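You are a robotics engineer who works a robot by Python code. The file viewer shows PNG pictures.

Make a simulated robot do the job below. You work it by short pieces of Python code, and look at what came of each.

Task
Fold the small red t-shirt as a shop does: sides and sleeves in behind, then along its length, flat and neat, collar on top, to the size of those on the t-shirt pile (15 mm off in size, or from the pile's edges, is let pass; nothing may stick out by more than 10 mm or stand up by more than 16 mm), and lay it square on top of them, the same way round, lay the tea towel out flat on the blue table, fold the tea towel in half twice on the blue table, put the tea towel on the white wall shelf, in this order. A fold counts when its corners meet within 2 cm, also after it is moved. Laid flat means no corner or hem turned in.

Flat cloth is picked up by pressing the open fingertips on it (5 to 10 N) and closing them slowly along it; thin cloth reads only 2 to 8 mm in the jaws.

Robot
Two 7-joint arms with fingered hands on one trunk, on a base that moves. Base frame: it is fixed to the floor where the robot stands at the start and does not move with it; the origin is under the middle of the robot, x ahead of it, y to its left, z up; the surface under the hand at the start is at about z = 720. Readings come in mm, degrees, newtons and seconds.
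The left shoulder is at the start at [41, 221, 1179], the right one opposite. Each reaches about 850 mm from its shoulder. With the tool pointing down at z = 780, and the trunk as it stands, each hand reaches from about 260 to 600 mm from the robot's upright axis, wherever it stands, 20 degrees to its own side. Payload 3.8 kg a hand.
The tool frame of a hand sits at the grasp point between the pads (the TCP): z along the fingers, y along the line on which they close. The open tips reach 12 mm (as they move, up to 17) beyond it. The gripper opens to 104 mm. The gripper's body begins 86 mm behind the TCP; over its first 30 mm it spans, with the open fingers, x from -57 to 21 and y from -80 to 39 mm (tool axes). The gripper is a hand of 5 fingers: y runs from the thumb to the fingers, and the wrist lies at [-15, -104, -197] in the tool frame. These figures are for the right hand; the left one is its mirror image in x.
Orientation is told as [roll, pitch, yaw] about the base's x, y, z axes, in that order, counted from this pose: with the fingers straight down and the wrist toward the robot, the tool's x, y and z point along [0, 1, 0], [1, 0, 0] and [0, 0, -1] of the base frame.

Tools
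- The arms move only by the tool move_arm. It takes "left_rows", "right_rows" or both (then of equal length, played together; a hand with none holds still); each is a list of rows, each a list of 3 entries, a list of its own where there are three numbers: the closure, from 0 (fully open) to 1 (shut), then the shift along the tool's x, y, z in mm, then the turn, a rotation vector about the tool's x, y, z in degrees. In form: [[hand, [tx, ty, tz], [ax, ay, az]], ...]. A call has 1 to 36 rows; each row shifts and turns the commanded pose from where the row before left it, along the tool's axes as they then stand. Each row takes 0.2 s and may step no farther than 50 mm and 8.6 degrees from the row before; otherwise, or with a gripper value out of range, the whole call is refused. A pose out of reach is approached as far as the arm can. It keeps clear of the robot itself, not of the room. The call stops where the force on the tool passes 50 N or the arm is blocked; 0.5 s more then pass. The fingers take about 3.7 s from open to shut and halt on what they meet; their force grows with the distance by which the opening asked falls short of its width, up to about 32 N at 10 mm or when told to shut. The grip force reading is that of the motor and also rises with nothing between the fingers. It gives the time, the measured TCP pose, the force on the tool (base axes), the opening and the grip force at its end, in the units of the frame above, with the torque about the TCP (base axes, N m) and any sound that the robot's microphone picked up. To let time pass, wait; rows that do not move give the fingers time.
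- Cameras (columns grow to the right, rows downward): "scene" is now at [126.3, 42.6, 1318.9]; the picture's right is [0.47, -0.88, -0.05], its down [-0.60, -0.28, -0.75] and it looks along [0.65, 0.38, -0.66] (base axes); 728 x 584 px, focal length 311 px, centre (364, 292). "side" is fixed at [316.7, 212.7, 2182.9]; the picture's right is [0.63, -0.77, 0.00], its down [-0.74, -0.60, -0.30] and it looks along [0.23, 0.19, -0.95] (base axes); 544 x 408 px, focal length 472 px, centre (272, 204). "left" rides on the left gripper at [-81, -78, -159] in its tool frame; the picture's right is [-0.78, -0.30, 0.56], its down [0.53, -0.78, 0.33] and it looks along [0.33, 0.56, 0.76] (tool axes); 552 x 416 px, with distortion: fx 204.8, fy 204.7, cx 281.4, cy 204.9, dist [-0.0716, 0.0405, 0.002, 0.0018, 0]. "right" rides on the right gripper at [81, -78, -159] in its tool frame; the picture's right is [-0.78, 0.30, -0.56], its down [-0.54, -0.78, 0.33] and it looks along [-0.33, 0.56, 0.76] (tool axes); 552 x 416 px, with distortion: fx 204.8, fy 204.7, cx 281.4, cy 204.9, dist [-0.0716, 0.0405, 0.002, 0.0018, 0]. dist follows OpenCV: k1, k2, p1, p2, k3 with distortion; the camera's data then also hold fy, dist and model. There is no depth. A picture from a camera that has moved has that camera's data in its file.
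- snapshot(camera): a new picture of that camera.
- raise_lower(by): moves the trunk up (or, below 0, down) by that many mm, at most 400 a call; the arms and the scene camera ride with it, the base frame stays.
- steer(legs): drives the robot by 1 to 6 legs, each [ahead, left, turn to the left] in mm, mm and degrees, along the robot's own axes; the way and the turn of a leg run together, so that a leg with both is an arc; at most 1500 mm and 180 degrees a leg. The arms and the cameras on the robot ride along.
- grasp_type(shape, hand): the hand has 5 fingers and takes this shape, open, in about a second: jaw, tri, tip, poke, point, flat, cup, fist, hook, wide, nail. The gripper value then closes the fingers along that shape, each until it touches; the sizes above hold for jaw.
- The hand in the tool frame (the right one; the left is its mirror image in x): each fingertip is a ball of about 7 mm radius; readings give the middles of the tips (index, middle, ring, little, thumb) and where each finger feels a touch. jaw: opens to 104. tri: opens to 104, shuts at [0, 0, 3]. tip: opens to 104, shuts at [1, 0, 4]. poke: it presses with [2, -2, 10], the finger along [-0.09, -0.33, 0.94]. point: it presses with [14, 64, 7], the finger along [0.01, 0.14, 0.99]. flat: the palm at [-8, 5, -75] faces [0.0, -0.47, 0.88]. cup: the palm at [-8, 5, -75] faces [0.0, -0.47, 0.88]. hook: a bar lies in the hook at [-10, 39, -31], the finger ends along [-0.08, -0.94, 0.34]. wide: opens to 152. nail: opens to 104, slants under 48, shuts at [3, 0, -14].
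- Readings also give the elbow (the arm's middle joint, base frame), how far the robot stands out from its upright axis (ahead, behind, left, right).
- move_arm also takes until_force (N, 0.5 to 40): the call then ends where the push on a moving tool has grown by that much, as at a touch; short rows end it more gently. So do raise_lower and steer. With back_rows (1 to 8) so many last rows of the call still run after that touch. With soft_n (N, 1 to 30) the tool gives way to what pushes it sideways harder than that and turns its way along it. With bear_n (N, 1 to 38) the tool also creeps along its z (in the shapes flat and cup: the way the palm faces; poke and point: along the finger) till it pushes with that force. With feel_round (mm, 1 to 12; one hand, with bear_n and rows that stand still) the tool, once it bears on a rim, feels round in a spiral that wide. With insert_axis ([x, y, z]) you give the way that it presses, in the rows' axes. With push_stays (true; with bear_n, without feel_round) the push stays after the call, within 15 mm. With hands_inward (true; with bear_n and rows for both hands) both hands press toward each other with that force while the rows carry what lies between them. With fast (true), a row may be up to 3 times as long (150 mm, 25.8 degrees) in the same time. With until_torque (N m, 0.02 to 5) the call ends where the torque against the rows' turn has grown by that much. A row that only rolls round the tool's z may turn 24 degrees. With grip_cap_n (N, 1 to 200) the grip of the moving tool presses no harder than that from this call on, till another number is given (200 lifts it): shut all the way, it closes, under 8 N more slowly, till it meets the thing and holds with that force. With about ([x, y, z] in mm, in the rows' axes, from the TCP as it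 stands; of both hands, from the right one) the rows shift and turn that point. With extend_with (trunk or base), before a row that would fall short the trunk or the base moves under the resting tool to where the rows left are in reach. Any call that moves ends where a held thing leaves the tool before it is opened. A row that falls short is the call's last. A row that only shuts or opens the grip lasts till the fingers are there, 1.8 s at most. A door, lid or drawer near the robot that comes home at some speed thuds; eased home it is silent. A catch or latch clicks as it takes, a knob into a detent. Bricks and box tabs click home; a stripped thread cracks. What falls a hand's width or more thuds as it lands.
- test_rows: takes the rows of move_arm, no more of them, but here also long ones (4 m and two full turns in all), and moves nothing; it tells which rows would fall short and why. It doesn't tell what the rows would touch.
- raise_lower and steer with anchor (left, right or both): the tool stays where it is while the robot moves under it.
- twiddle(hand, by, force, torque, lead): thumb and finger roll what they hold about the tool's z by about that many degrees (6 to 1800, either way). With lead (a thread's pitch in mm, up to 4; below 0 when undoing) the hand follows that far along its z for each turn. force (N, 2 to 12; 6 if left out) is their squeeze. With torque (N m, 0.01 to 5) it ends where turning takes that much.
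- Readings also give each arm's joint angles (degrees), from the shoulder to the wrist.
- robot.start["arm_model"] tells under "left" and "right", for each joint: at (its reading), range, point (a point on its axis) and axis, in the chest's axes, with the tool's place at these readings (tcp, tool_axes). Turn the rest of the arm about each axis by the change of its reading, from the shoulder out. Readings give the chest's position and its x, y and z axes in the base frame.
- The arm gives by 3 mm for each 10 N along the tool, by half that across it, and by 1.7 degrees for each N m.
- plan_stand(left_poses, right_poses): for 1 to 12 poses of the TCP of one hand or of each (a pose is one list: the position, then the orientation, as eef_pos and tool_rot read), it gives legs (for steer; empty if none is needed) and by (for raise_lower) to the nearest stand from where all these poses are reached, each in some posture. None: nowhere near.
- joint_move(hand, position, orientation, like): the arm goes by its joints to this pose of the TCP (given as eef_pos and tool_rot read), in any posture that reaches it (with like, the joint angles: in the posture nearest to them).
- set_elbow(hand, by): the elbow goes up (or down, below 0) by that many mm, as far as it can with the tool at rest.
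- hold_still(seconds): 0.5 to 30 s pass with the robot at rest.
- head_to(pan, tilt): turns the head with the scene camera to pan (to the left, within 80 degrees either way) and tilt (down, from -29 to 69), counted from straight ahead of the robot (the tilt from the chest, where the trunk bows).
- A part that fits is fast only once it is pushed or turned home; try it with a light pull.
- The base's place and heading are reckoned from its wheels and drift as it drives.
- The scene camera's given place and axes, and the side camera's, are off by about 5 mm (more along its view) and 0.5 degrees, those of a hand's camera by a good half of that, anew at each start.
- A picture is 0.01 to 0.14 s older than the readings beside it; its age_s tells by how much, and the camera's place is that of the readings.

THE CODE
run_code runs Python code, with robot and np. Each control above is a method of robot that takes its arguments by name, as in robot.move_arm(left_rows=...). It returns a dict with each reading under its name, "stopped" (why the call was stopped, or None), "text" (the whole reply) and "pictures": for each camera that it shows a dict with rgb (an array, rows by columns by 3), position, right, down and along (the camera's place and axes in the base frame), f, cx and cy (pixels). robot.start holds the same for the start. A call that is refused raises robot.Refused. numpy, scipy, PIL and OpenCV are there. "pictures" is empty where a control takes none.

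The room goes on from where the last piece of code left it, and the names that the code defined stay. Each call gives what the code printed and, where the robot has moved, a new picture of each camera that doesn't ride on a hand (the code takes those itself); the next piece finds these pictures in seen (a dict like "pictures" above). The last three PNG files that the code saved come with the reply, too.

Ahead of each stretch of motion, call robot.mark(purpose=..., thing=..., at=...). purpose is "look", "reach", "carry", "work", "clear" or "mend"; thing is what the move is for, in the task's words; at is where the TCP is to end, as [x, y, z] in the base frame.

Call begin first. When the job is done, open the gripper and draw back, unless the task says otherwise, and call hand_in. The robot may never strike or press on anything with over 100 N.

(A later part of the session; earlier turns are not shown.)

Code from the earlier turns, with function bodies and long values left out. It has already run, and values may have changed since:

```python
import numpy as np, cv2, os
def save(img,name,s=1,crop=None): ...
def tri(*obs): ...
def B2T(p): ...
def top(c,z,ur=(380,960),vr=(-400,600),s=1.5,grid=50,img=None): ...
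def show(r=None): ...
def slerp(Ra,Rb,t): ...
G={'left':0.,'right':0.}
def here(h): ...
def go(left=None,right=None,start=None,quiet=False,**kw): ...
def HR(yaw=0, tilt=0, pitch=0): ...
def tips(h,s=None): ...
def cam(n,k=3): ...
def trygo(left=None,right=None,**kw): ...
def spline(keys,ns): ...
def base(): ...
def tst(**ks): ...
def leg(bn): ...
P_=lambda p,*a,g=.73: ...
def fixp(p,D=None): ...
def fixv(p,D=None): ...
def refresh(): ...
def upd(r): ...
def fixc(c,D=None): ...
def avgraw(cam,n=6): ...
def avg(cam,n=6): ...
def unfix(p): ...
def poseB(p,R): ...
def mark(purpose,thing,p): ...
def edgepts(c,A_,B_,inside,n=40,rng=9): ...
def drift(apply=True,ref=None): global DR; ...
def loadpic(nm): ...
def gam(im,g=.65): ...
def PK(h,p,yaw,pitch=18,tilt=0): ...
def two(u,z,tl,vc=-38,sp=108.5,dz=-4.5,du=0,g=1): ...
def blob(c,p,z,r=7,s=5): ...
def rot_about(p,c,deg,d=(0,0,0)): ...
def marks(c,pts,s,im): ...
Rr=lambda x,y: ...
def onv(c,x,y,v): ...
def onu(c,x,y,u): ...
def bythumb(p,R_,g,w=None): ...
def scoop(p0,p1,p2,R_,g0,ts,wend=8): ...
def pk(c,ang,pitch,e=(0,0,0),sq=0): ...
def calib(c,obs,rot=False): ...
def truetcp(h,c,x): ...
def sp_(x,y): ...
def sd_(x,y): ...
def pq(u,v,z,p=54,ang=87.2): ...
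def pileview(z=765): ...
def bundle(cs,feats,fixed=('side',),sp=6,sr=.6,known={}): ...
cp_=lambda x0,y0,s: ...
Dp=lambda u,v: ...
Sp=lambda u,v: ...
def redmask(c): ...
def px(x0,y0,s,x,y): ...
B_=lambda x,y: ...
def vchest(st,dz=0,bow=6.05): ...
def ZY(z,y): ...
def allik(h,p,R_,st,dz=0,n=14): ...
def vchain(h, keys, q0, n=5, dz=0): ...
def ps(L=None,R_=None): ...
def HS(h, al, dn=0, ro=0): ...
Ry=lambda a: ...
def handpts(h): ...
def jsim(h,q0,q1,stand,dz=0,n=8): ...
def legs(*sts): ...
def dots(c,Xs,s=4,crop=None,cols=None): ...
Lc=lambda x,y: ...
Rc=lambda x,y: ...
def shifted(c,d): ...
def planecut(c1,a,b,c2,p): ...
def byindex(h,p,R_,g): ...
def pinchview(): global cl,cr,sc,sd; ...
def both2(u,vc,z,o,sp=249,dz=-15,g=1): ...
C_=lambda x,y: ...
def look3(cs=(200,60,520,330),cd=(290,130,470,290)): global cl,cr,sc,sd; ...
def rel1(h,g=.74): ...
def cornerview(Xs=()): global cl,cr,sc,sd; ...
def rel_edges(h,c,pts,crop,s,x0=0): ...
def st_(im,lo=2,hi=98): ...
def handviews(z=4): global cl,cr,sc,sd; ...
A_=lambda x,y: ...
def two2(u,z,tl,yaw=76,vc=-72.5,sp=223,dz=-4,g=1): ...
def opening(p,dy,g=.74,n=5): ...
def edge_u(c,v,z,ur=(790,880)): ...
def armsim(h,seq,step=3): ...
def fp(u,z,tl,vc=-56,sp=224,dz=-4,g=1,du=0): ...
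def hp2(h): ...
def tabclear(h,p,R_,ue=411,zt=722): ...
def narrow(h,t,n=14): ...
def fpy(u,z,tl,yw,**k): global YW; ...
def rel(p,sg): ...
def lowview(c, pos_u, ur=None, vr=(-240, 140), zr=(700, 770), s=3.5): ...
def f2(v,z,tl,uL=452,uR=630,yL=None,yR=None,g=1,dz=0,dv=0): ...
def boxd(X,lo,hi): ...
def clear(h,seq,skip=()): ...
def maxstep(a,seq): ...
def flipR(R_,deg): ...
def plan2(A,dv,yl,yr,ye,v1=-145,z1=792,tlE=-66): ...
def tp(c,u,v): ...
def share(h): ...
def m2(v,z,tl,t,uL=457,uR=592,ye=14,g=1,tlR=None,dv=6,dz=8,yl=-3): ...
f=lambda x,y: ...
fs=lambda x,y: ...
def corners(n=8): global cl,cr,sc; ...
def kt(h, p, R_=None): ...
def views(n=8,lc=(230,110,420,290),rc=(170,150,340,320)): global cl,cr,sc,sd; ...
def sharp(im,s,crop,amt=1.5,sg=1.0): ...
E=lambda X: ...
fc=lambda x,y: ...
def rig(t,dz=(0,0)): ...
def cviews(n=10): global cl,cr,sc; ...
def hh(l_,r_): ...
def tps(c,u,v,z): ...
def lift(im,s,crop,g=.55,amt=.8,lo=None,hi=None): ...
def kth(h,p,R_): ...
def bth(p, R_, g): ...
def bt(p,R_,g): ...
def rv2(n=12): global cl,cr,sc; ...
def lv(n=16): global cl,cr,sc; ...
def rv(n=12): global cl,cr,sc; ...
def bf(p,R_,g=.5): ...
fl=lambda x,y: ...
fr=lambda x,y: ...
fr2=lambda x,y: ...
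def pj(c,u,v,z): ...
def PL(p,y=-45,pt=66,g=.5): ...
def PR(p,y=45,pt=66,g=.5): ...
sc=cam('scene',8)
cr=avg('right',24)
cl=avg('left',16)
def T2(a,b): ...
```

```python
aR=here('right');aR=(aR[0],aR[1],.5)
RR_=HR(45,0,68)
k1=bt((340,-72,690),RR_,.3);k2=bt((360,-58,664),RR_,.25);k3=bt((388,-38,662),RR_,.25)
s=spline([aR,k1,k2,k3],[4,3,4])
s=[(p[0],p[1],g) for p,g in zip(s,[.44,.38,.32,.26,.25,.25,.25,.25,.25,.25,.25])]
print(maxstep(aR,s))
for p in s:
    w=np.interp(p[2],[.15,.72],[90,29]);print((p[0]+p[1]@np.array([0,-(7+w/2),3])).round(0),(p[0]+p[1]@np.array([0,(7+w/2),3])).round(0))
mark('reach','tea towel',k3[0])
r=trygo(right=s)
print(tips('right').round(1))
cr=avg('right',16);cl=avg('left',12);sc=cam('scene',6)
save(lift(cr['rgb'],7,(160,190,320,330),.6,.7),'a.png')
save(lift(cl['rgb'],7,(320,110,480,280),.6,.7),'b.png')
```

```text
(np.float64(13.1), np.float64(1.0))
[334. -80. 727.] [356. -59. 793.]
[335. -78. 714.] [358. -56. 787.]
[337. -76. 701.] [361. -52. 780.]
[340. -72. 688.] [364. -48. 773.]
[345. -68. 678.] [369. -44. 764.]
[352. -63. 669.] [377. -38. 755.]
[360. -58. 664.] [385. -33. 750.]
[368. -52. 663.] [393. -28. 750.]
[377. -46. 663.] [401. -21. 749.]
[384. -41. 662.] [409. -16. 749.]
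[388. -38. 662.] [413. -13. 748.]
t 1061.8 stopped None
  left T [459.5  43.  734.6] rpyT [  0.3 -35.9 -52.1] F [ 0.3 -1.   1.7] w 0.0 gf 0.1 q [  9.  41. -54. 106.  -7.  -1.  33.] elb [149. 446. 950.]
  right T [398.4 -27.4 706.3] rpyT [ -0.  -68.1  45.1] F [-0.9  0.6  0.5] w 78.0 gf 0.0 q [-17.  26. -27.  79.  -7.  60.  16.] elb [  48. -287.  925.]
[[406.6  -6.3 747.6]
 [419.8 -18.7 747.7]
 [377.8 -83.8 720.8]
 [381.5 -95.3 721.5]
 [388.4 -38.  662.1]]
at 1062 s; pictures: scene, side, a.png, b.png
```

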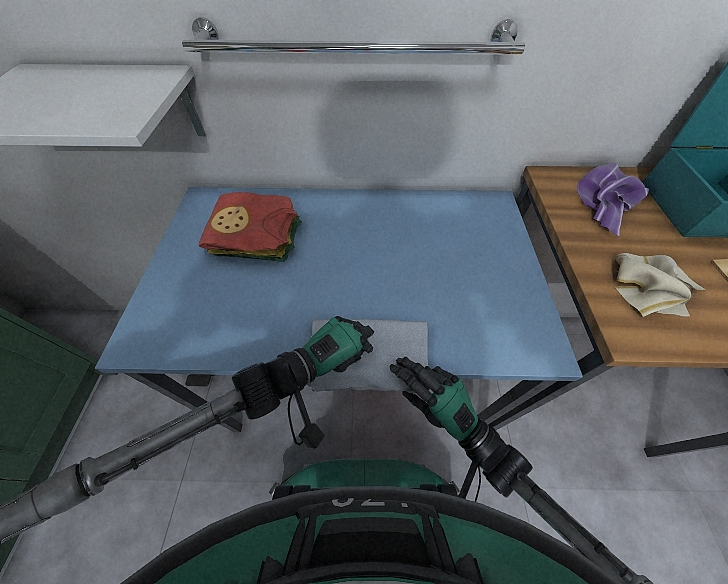

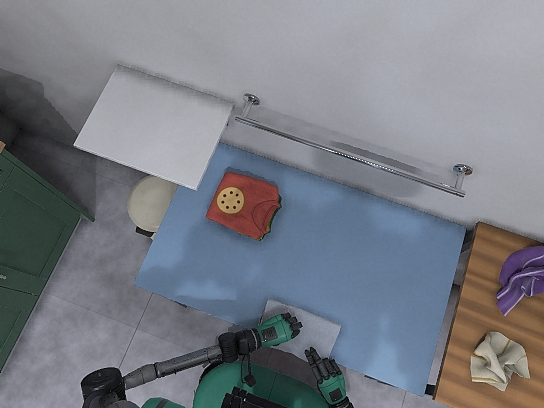

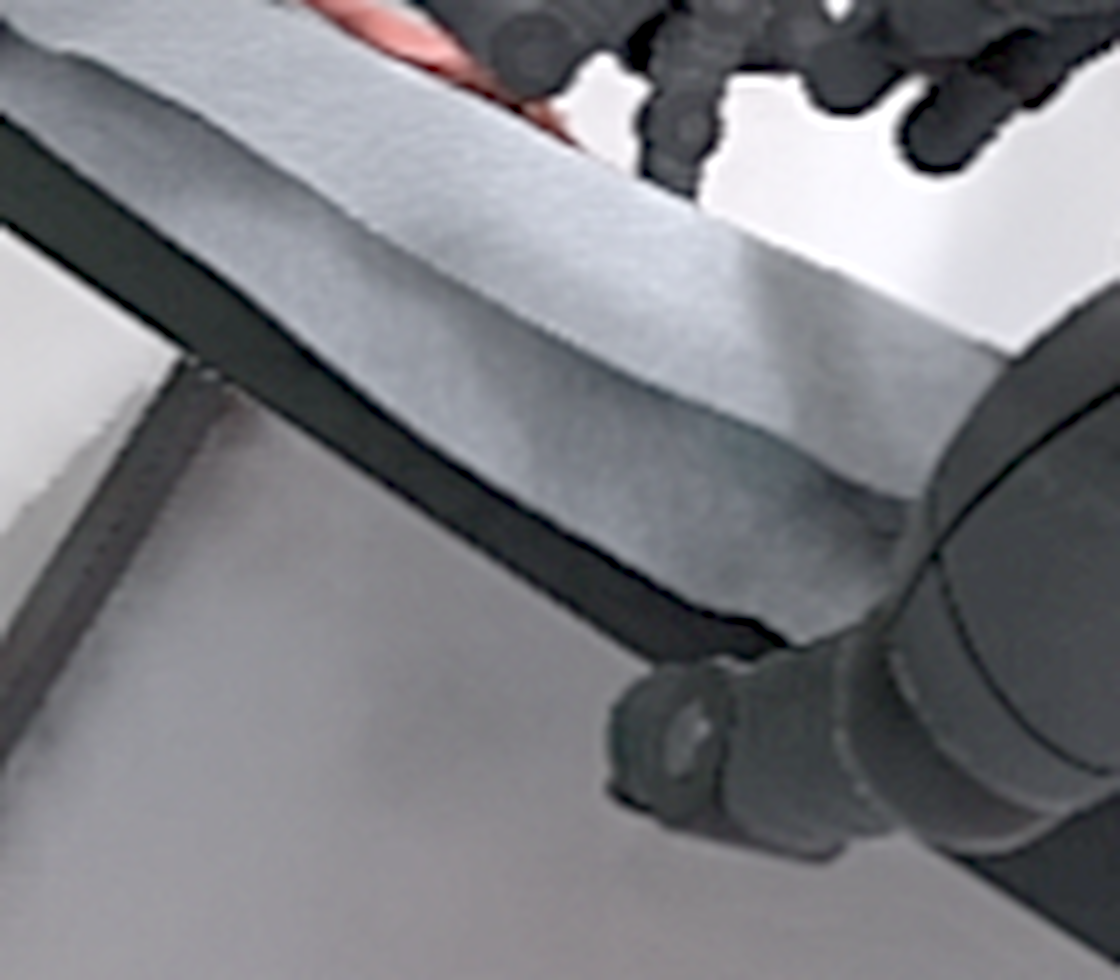

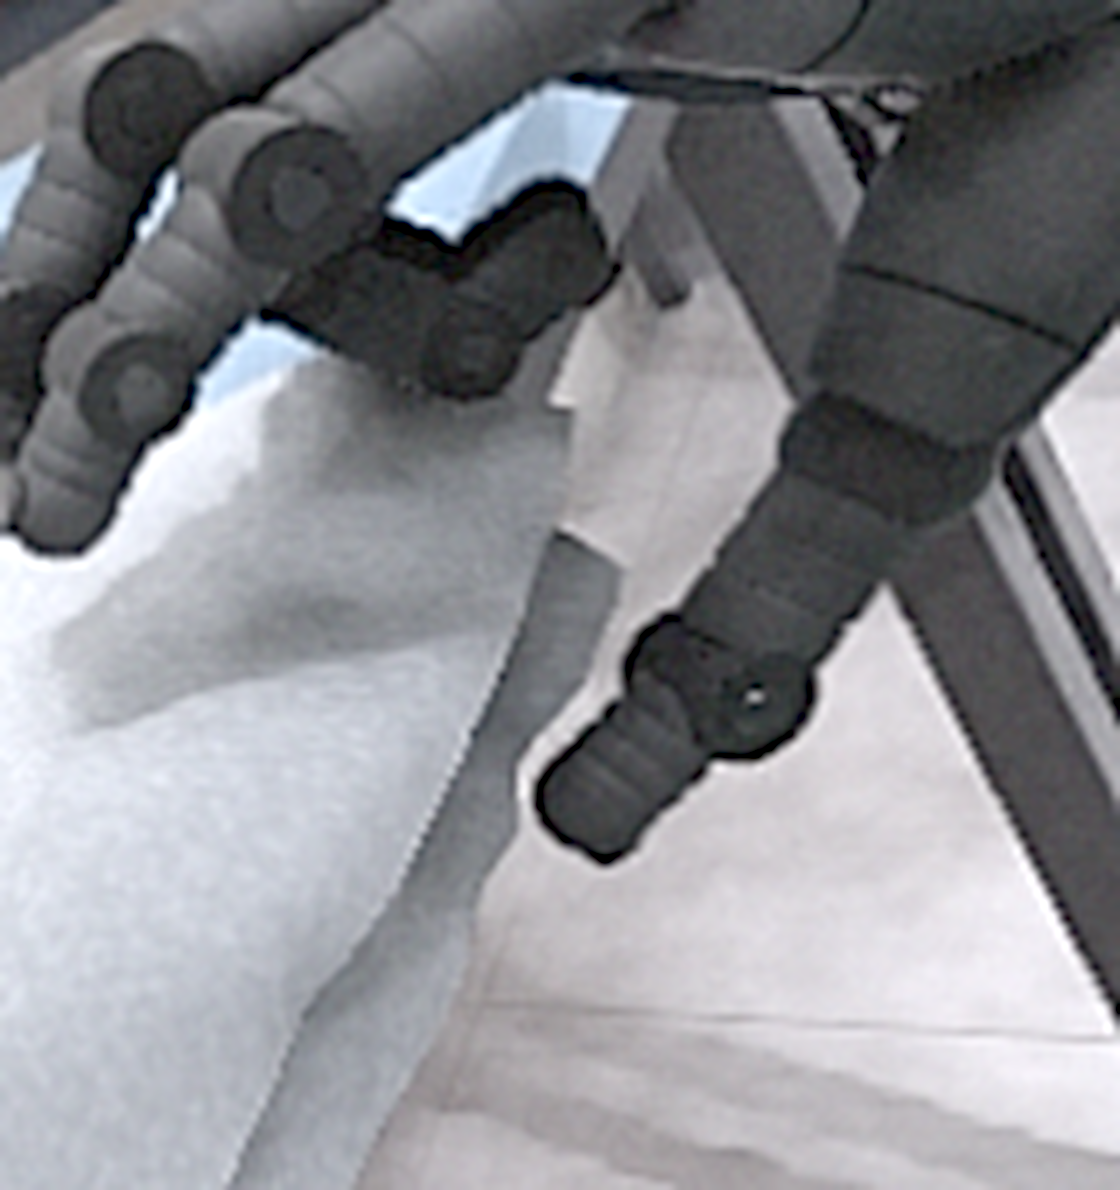

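```python
th=tips('right')[4]
def cp(c,p,x0,y0,s):
    x,y=pj(c,*p);return round((x-x0+.5)*s),round((y-y0+.5)*s)
print('thumb told in R',cp(cr,th,160,190,7),' in L',cp(cl,th,320,110,7))
for i in range(4): print(i,cp(cr,tips('right')[i],160,190,7),cp(cl,tips('right')[i],320,110,7))
def triT(*o):
    X,e=tri(*o);return B2T(X).round(1),e
print('thumb',triT((cr,*px(160,190,7,655,745)),(cl,*px(320,110,7,590,808))))
print('notch',triT((cr,*px(160,190,7,755,620)),(cl,*px(320,110,7,525,752))))
for d in np.eye(3)*10: print(d,np.subtract(cp(cr,th+d,160,190,7),cp(cr,th,160,190,7)),np.subtract(cp(cl,th+d,320,110,7),cp(cl,th,320,110,7)))
```

```text
thumb told in R (694, 716)  in L (683, 830)
0 (856, 79) (159, 540)
1 (945, 141) (116, 503)
2 (1267, 434) (650, 286)
3 (1371, 484) (637, 250)
thumb (array([397.6, -36.6, 660.6]), [6.6, 6.6])
notch (array([401.9, -36.7, 676.6]), [3.3, 3.3])
[10.  0.  0.] [28  2] [-74   5]
[ 0. 10.  0.] [-65 -44] [-15  55]
[ 0.  0. 10.] [ 41 -77] [-31 -50]
at 1062 s; pictures: none, as the robot has not moved
```

```python
for u in (410,420,430,440,450):
    print(u,onu(cr,*px(160,190,7,430,510),u).round(0),onu(cr,*px(160,190,7,1100,950),u).round(0),'| L',onu(cl,*px(320,110,7,590,255),u).round(0),onu(cl,*px(320,110,7,665,135),u).round(0),'| plate low edge L',onu(cl,*px(320,110,7,595,180),u).round(0),onu(cl,*px(320,110,7,628,105),u).round(0),'top',onu(cl,*px(320,110,7,500,170),u).round(0))
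print(B2T(cr['position']).round(0))
save(lift(cr['rgb'],2,(0,0,552,416),.6,.5),'a.png');save(lift(cl['rgb'],2,(0,0,552,416),.6,.5),'b.png')
```

```text
410 [410.  21. 661.] [410. -89. 662.] | L [ 410. -150.  699.] [ 410. -206.  693.] | plate low edge L [ 410. -167.  705.] [ 410. -197.  706.] top [ 410. -136.  726.]
420 [420.  27. 660.] [420. -89. 660.] | L [ 420. -174.  688.] [ 420. -235.  682.] | plate low edge L [ 420. -192.  695.] [ 420. -225.  696.] top [ 420. -158.  718.]
430 [430.  33. 658.] [430. -88. 659.] | L [ 430. -198.  678.] [ 430. -264.  671.] | plate low edge L [ 430. -218.  685.] [ 430. -253.  686.] top [ 430. -181.  710.]
440 [440.  39. 656.] [440. -88. 657.] | L [ 440. -222.  667.] [ 440. -293.  660.] | plate low edge L [ 440. -243.  675.] [ 440. -281.  676.] top [ 440. -204.  702.]
450 [450.  45. 655.] [450. -88. 655.] | L [ 450. -245.  656.] [ 450. -322.  649.] | plate low edge L [ 450. -269.  665.] [ 450. -310.  666.] top [ 450. -226.  693.]
[216. -97. 693.]
at 1062 s; pictures: a.png, b.png
```

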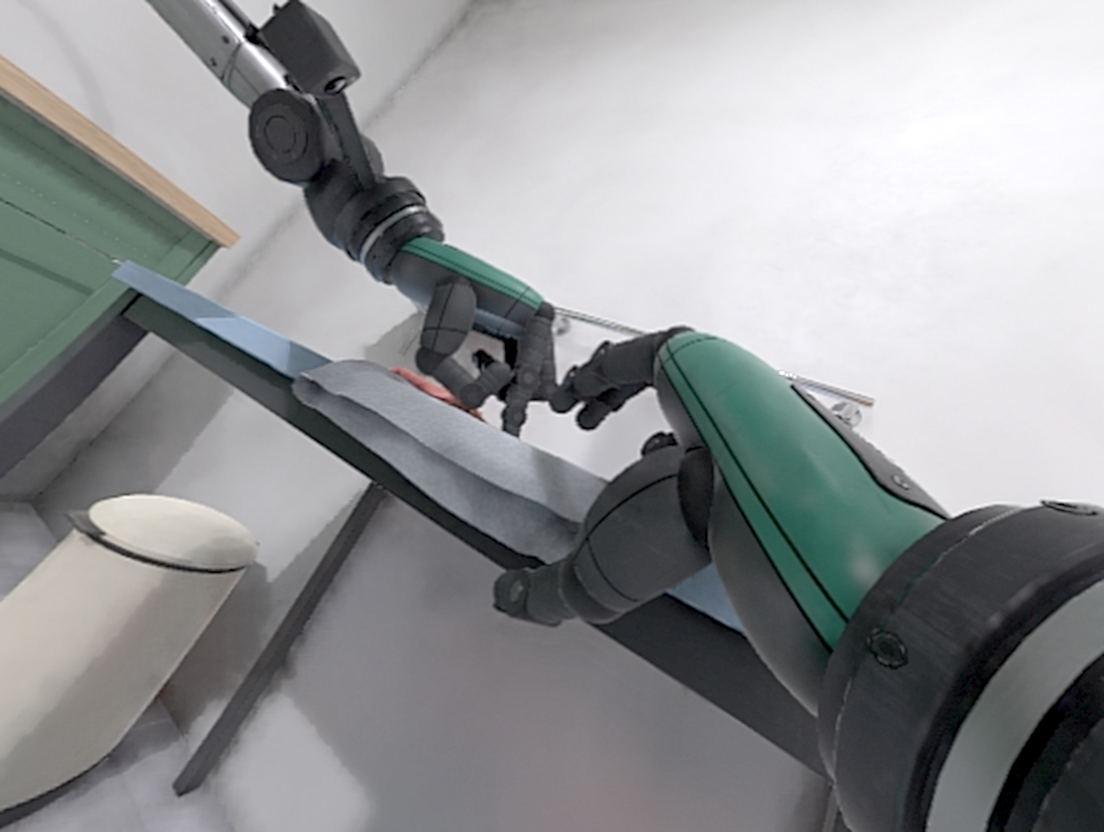

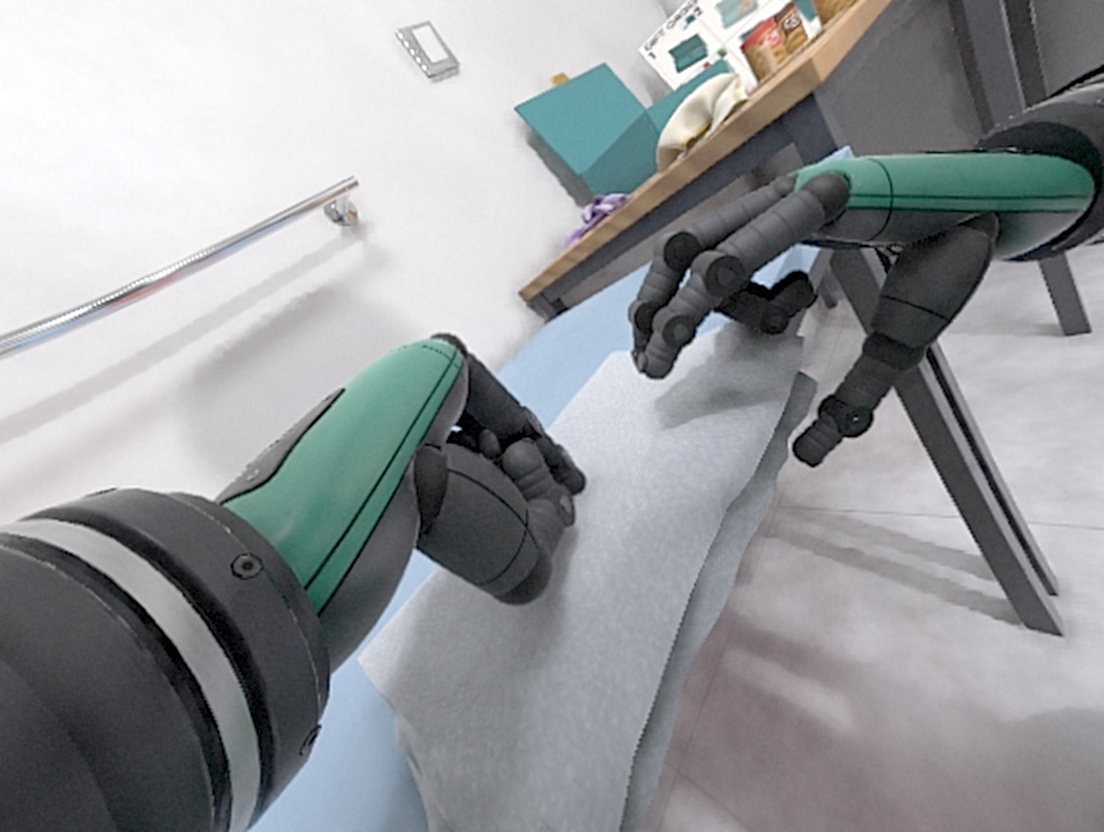

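```python
print([l for l in r['text'].split('\n') if 'touch' in l or 'feel' in l][:4])
aR=here('right');aR=(aR[0],aR[1],.25)
k1=bt((366,-52,668),RR_,.25);k2=bt((350,-58,702),RR_,.25)
s=spline([aR,k1,k2],[3,3]);s=[(p[0],p[1],.25) for p in s]
mark('mend','tea towel',k2[0])
r=trygo(right=s,quiet=True)
r=upd(robot.grasp_type(shape='jaw',hand='right'));G['right']=0.
show();print(tips('right').round(1))
cr=avg('right',8);cl=avg('left',8)
save(lift(cr['rgb'],2,(0,0,552,416),.6,.5),'a.png');save(lift(cl['rgb'],7,(320,110,480,280),.6,.7),'b.png')
```

```text
[]
t 1064.5 stopped None
  left T [459.8  42.7 734.6] rpyT [  0.4 -36.  -52.1] F [ 0.9 -1.4  1.1] w 0.0 gf 0.0 q [  9.  41. -54. 106.  -7.  -1.  33.] elb [150. 445. 950.]
  right T [360.4 -47.2 746.8] rpyT [ -0.2 -68.1  45.3] F [-0.7  0.7  0. ] w 99.5 gf 0.0 q [-28.  32. -23.  93.  -5.  58.  15.] elb [   8. -318.  958.]
[[373.4 -25.4 798.8]
 [386.5 -36.3 800.9]
 [394.9 -51.3 793.7]
 [393.6 -74.7 796.9]
 [345.9 -61.5 691. ]]
at 1066 s; pictures: scene, side, a.png, b.png
```

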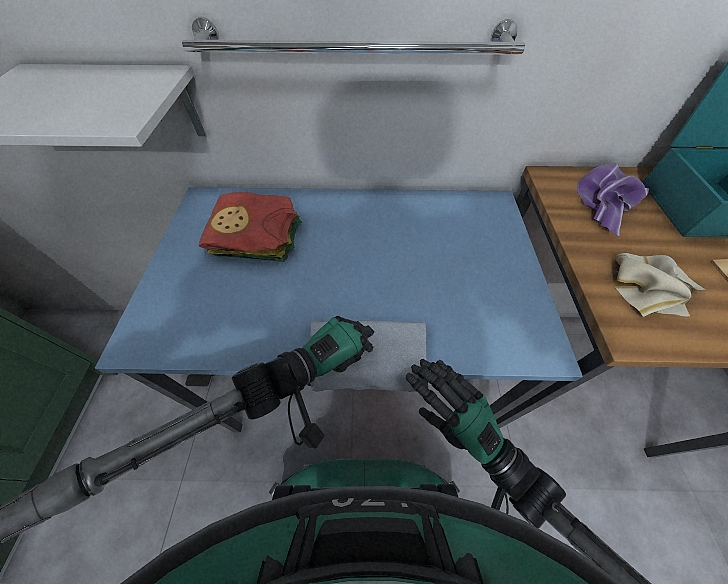

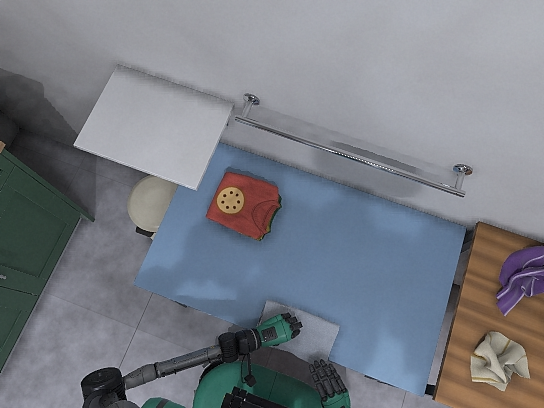

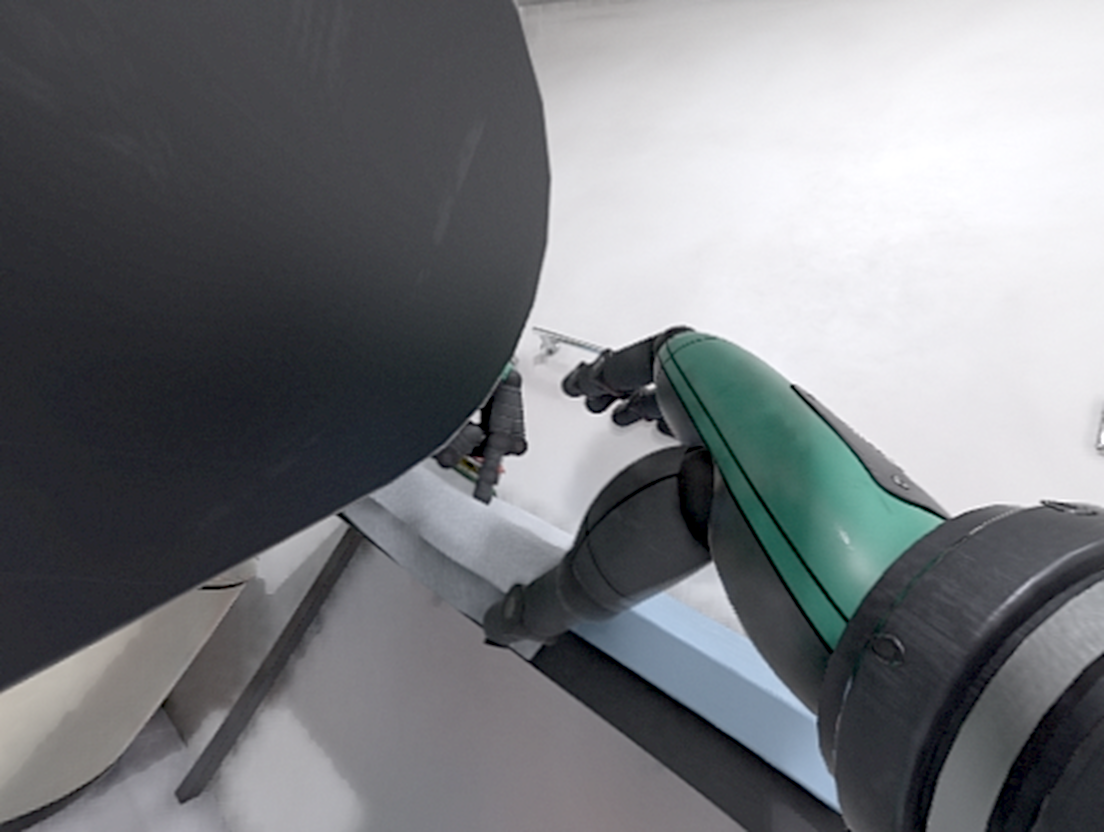

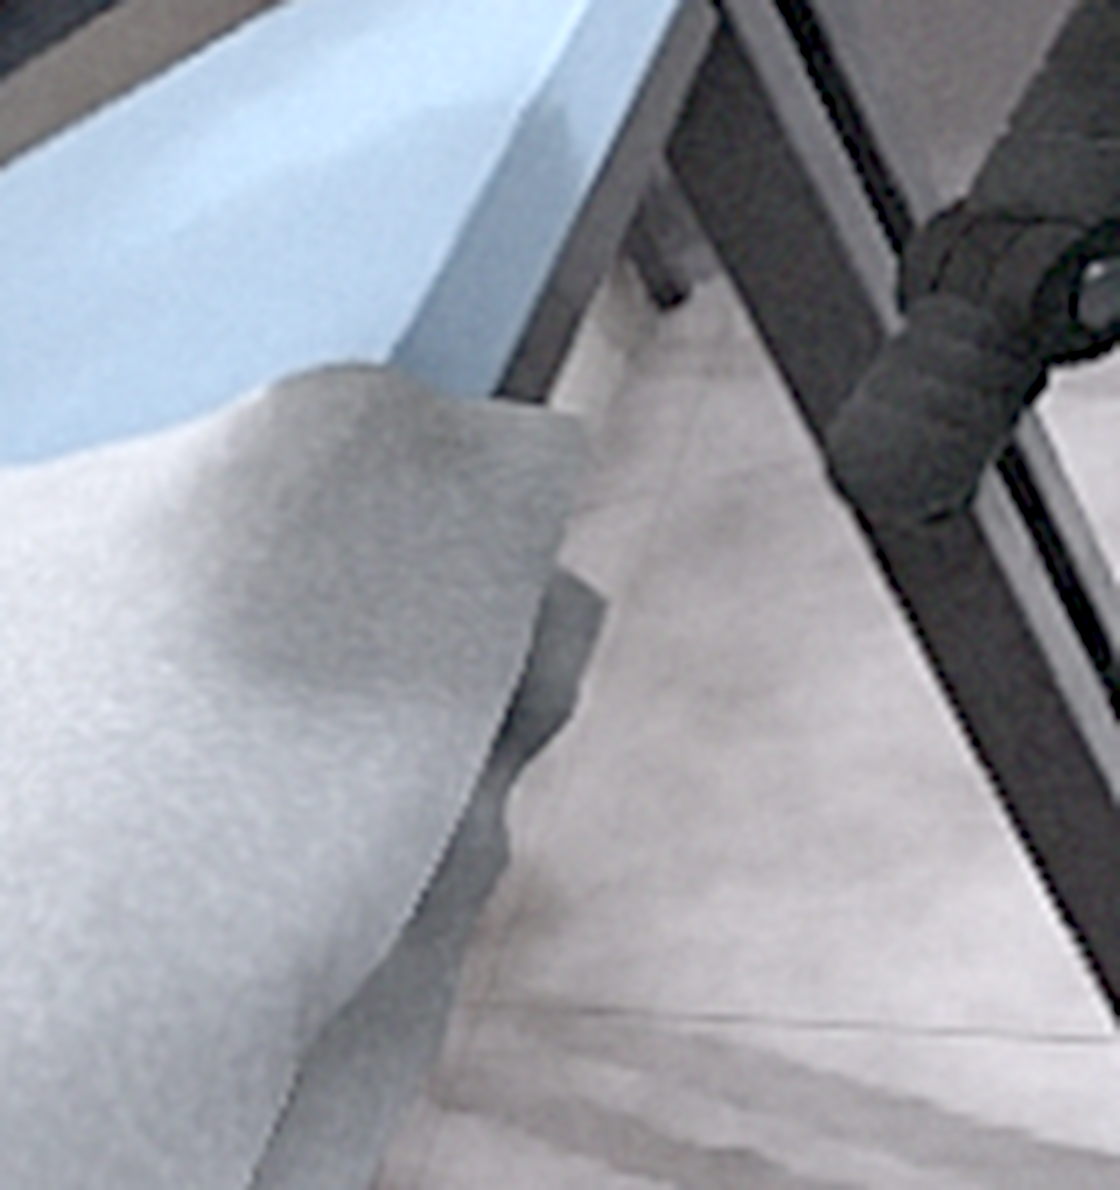

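```python
aL=here('left');aL=(aL[0],aL[1],0.)
mark('work','tea towel',aL[0])
r=go(left=[aL]*3,bear_n=4,push_stays=True)
print(tips('left')[0].round(1))
cr=avg('right',12);cl=avg('left',12);sc=cam('scene',8)
save(lift(cr['rgb'],7,(160,220,320,360),.6,.7),'a.png');save(lift(cl['rgb'],7,(320,110,480,280),.6,.7),'b.png')
save(lift(top(sc,726,(330,560),(-120,190),3.8,10),1,(0,0,1178,874),.7,0),'c.png')
```

```text
t 1067.1 stopped None
  left T [459.6  42.8 733.8] rpyT [  0.3 -36.1 -52.1] F [ 0.1 -0.7  3.8] w 0.0 gf 0.1 q [  8.  41. -54. 106.  -7.  -1.  33.] elb [149. 445. 949.]
  right T [360.2 -47.2 746.8] rpyT [ -0.2 -68.1  45.3] F [-0.7  0.7  0.1] w 97.5 gf 0.1 q [-28.  32. -23.  93.  -5.  58.  15.] elb [   8. -318.  958.]
[459.6  39.6 731.3]
at 1070 s; pictures: scene, side, a.png, b.png, c.png
```

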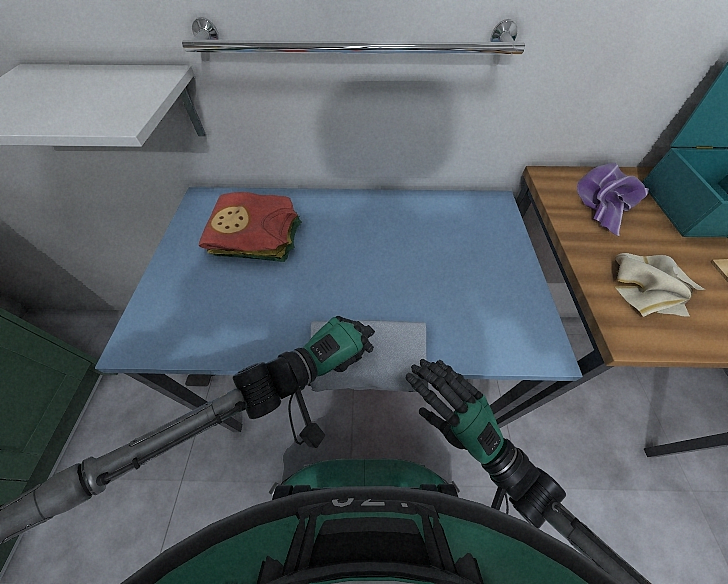

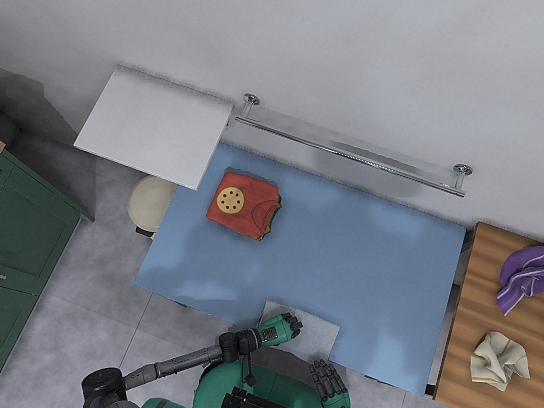

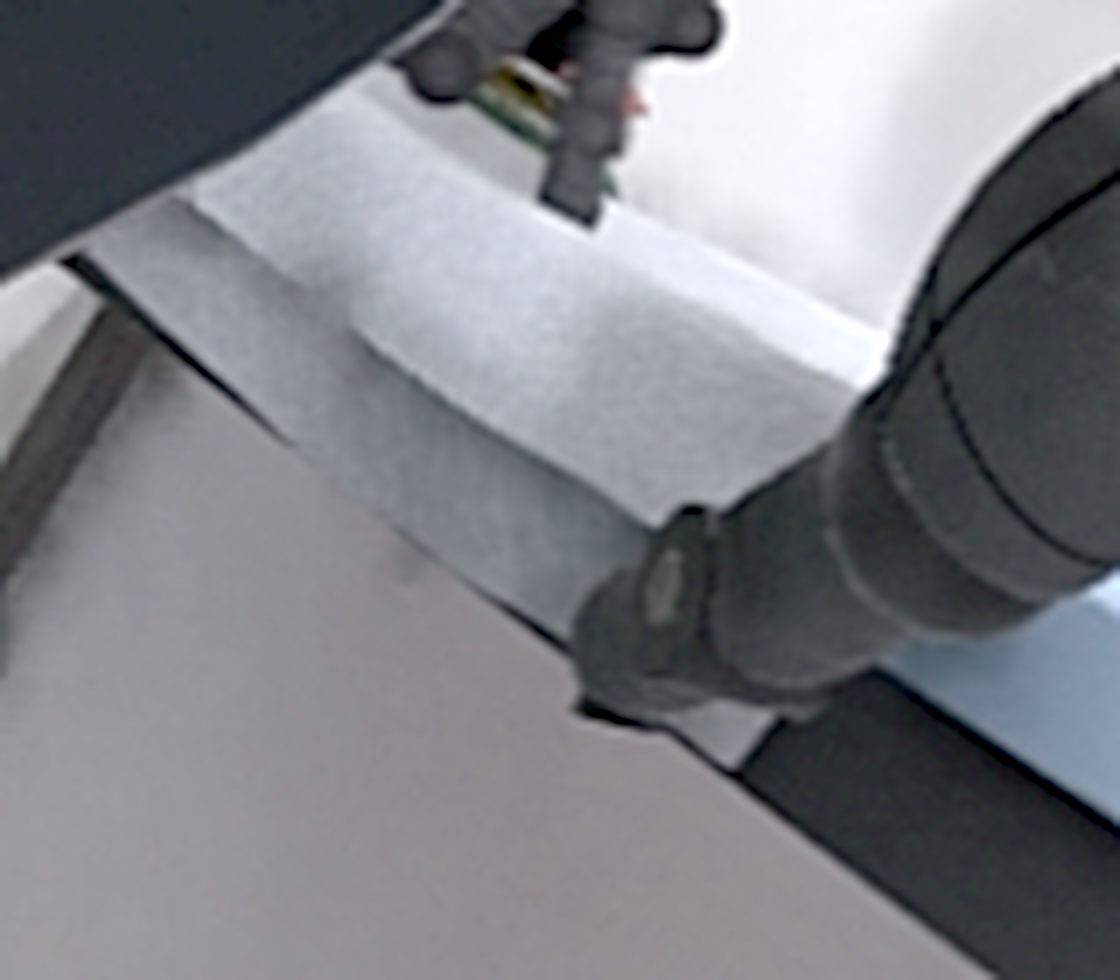

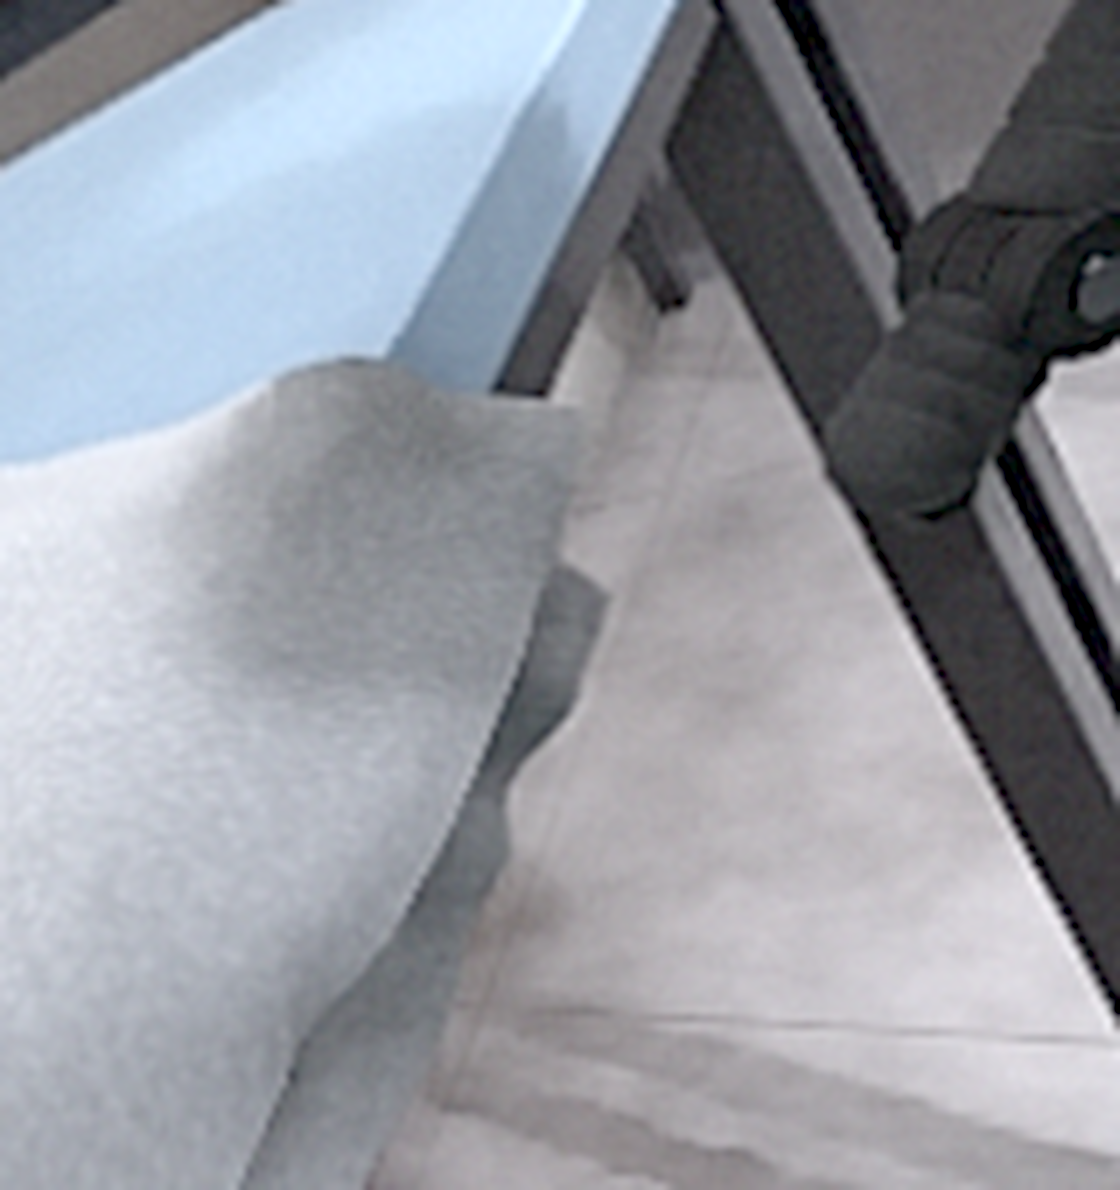

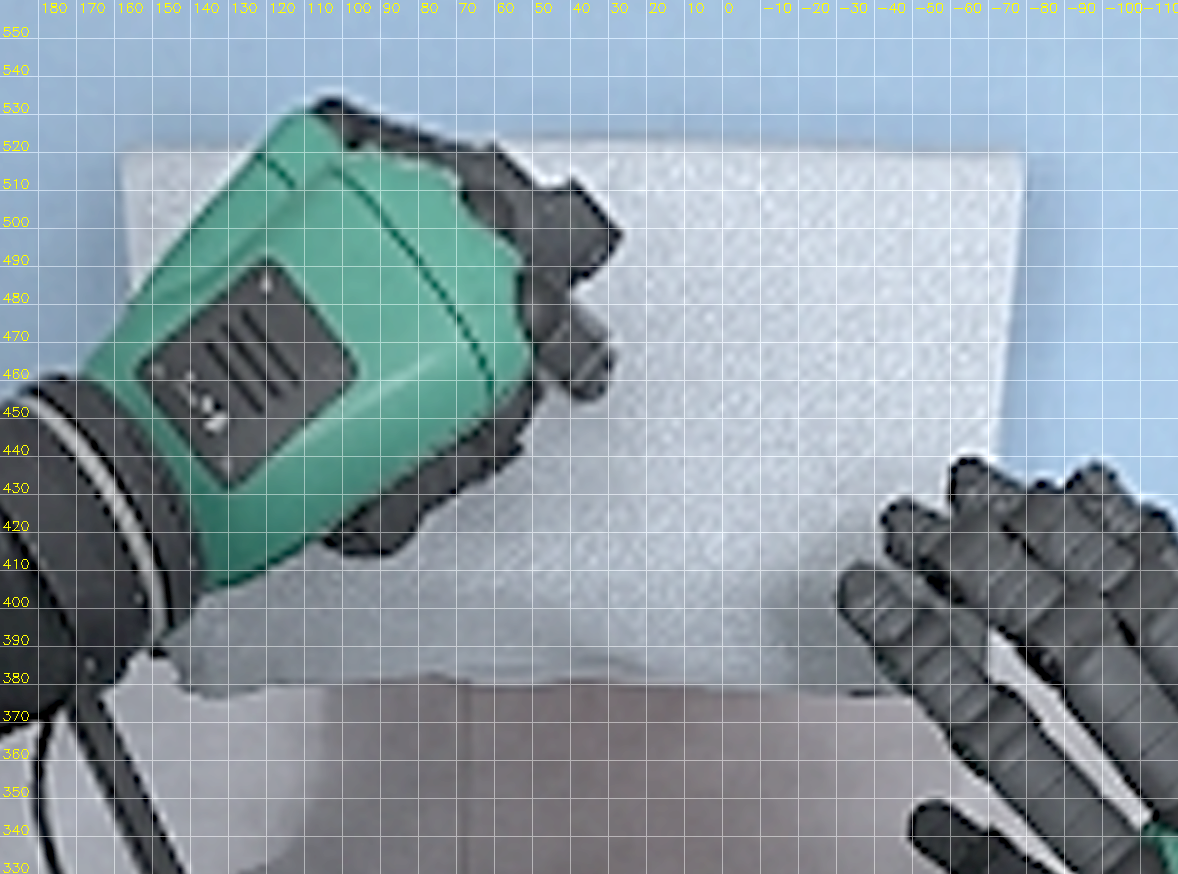

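```python
th=tips('right')[4];print(th.round(1),cp(cr,th,160,220,7),cp(cl,th,320,110,7))
dl=np.array([93,22])  # left-camera offset found on the thumb before
for nm,a_,b_ in (('L3c',(740,778),(607,597)),):
    print(nm,triT((cr,*px(160,220,7,*a_)),(cl,*px(320,110,7,*(np.array(b_)+dl)))),triT((cr,*px(160,220,7,*a_)),(cl,*px(320,110,7,*b_))))
for u in (388,394,400): print(u,'L3c',onu(cr,*px(160,220,7,740,778),u).round(0),'peek',onu(cr,*px(160,220,7,812,715),u).round(0),'edge',onu(cr,*px(160,220,7,560,645),u).round(0),onu(cr,*px(160,220,7,400,525),u).round(0))
print('plate low',onu(cr,*px(160,220,7,1000,750),405).round(0),'top',onu(cr,*px(160,220,7,1100,615),405).round(0))
```

```text
[345.7 -62.5 691.9] (663, 610) (1017, 476)
L3c (array([387.9, -70.4, 671.1]), [1.3, 1.3]) (array([397.6, -70.5, 672.6]), [6.1, 6.1])
388 L3c [388. -70. 670.] peek [388. -74. 682.] edge [388. -38. 669.] [388.  -5. 669.]
394 L3c [394. -68. 668.] peek [394. -73. 680.] edge [394. -35. 668.] [394.  -2. 667.]
400 L3c [400. -67. 666.] peek [400. -72. 679.] edge [400. -33. 666.] [400.   1. 665.]
plate low [405. -97. 688.] top [ 405. -101.  711.]
at 1070 s; pictures: none, as the robot has not moved
```

```python
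aR=here('right');aR=(aR[0],aR[1],0.)
print([ (j['range']) for j in robot.start['arm_model']['right']['joints']] if isinstance(robot.start['arm_model']['right'],dict) and 'joints' in robot.start['arm_model']['right'] else list(robot.start['arm_model']['right'])[:9])
def bj(p,R_,g):
    w=np.interp(g,[0,.15,.72,.78,1],[99,88,29,23,0]);return (np.array(p,float)-R_@np.array([0,-(7.5+w/2),2.4]),R_,g)
for yaw,pt in ((45,68),(45,74),(45,80),(40,76),(50,76)):
    Rs=HR(yaw,0,pt)
    ks=[bj((352,-55,662),slerp(aR[1],Rs,.6),.08),bj((385,-36,652),Rs,.08),bj((415,-20,654),Rs,.08),bj((387,-24,698),Rs,.08)]
    print(yaw,pt,tst(right=ks))
```

```text
['at', 'range', 'point', 'axis', 'slides', 'tcp', 'tool_axes']
45 68 every row is in reach
45 74 every row is in reach
45 80 every row is in reach
40 76 every row is in reach
50 76 every row is in reach
at 1073 s; pictures: scene, side
```

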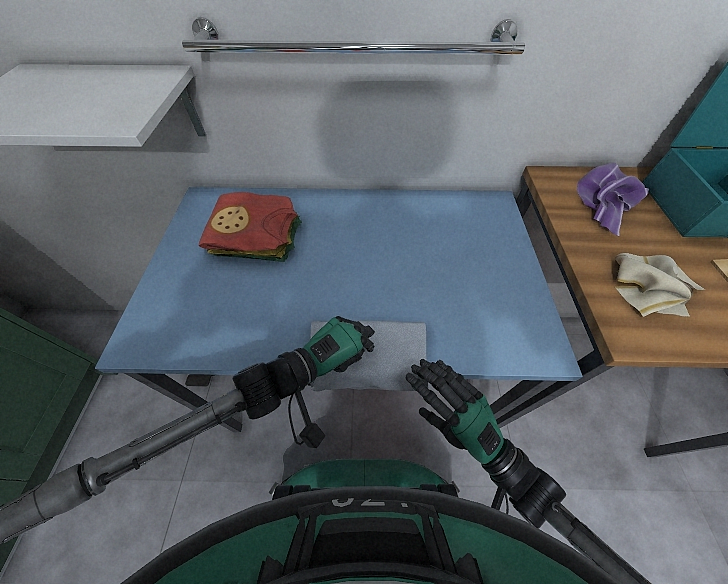

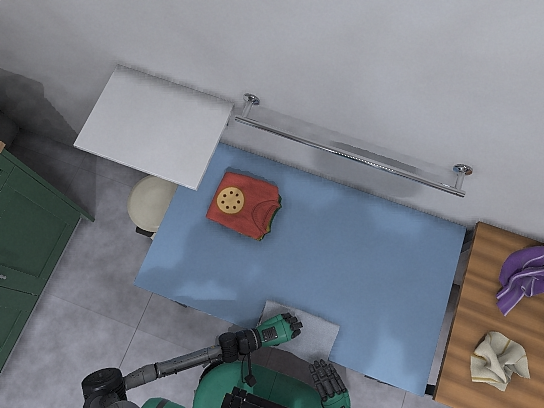

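```python
RR_=HR(45,0,80)
ks=[aR,bj((355,-53,663),slerp(aR[1],RR_,.6),.08),bj((384,-36,653),RR_,.08),bj((409,-21,654),RR_,.08)]
s=spline(ks,[4,3,4]);s=[(p[0],p[1],.08) for p in s]
print(maxstep(aR,s))
mark('reach','tea towel',s[-1][0])
r=trygo(right=s)
print(tips('right').round(1))
cr=avg('right',12);cl=avg('left',12)
save(lift(cr['rgb'],6,(130,170,330,340),.6,.7),'a.png');save(lift(cl['rgb'],7,(320,110,480,280),.6,.7),'b.png')
```

```text
(np.float64(12.4), np.float64(1.8))
t 1075.5 stopped None
  left T [459.3  43.2 734.9] rpyT [  0.3 -35.9 -52.1] F [-0.1 -1.2  3.3] w 0.0 gf 0.0 q [  9.  42. -54. 106.  -7.  -1.  33.] elb [149. 446. 950.]
  right T [414.2 -16.7 706.9] rpyT [  0.4 -79.7  44.5] F [-0.7  0.5  0.2] w 95.5 gf 0.0 q [ -7.  18. -28.  61.  -7.  77.  15.] elb [  89. -248.  903.]
[[419.4  -2.9 760. ]
 [431.5 -14.9 760.5]
 [441.4 -28.4 761.9]
 [439.3 -50.8 760.6]
 [409.2 -21.7 651.6]]
at 1075 s; pictures: scene, side, a.png, b.png
```

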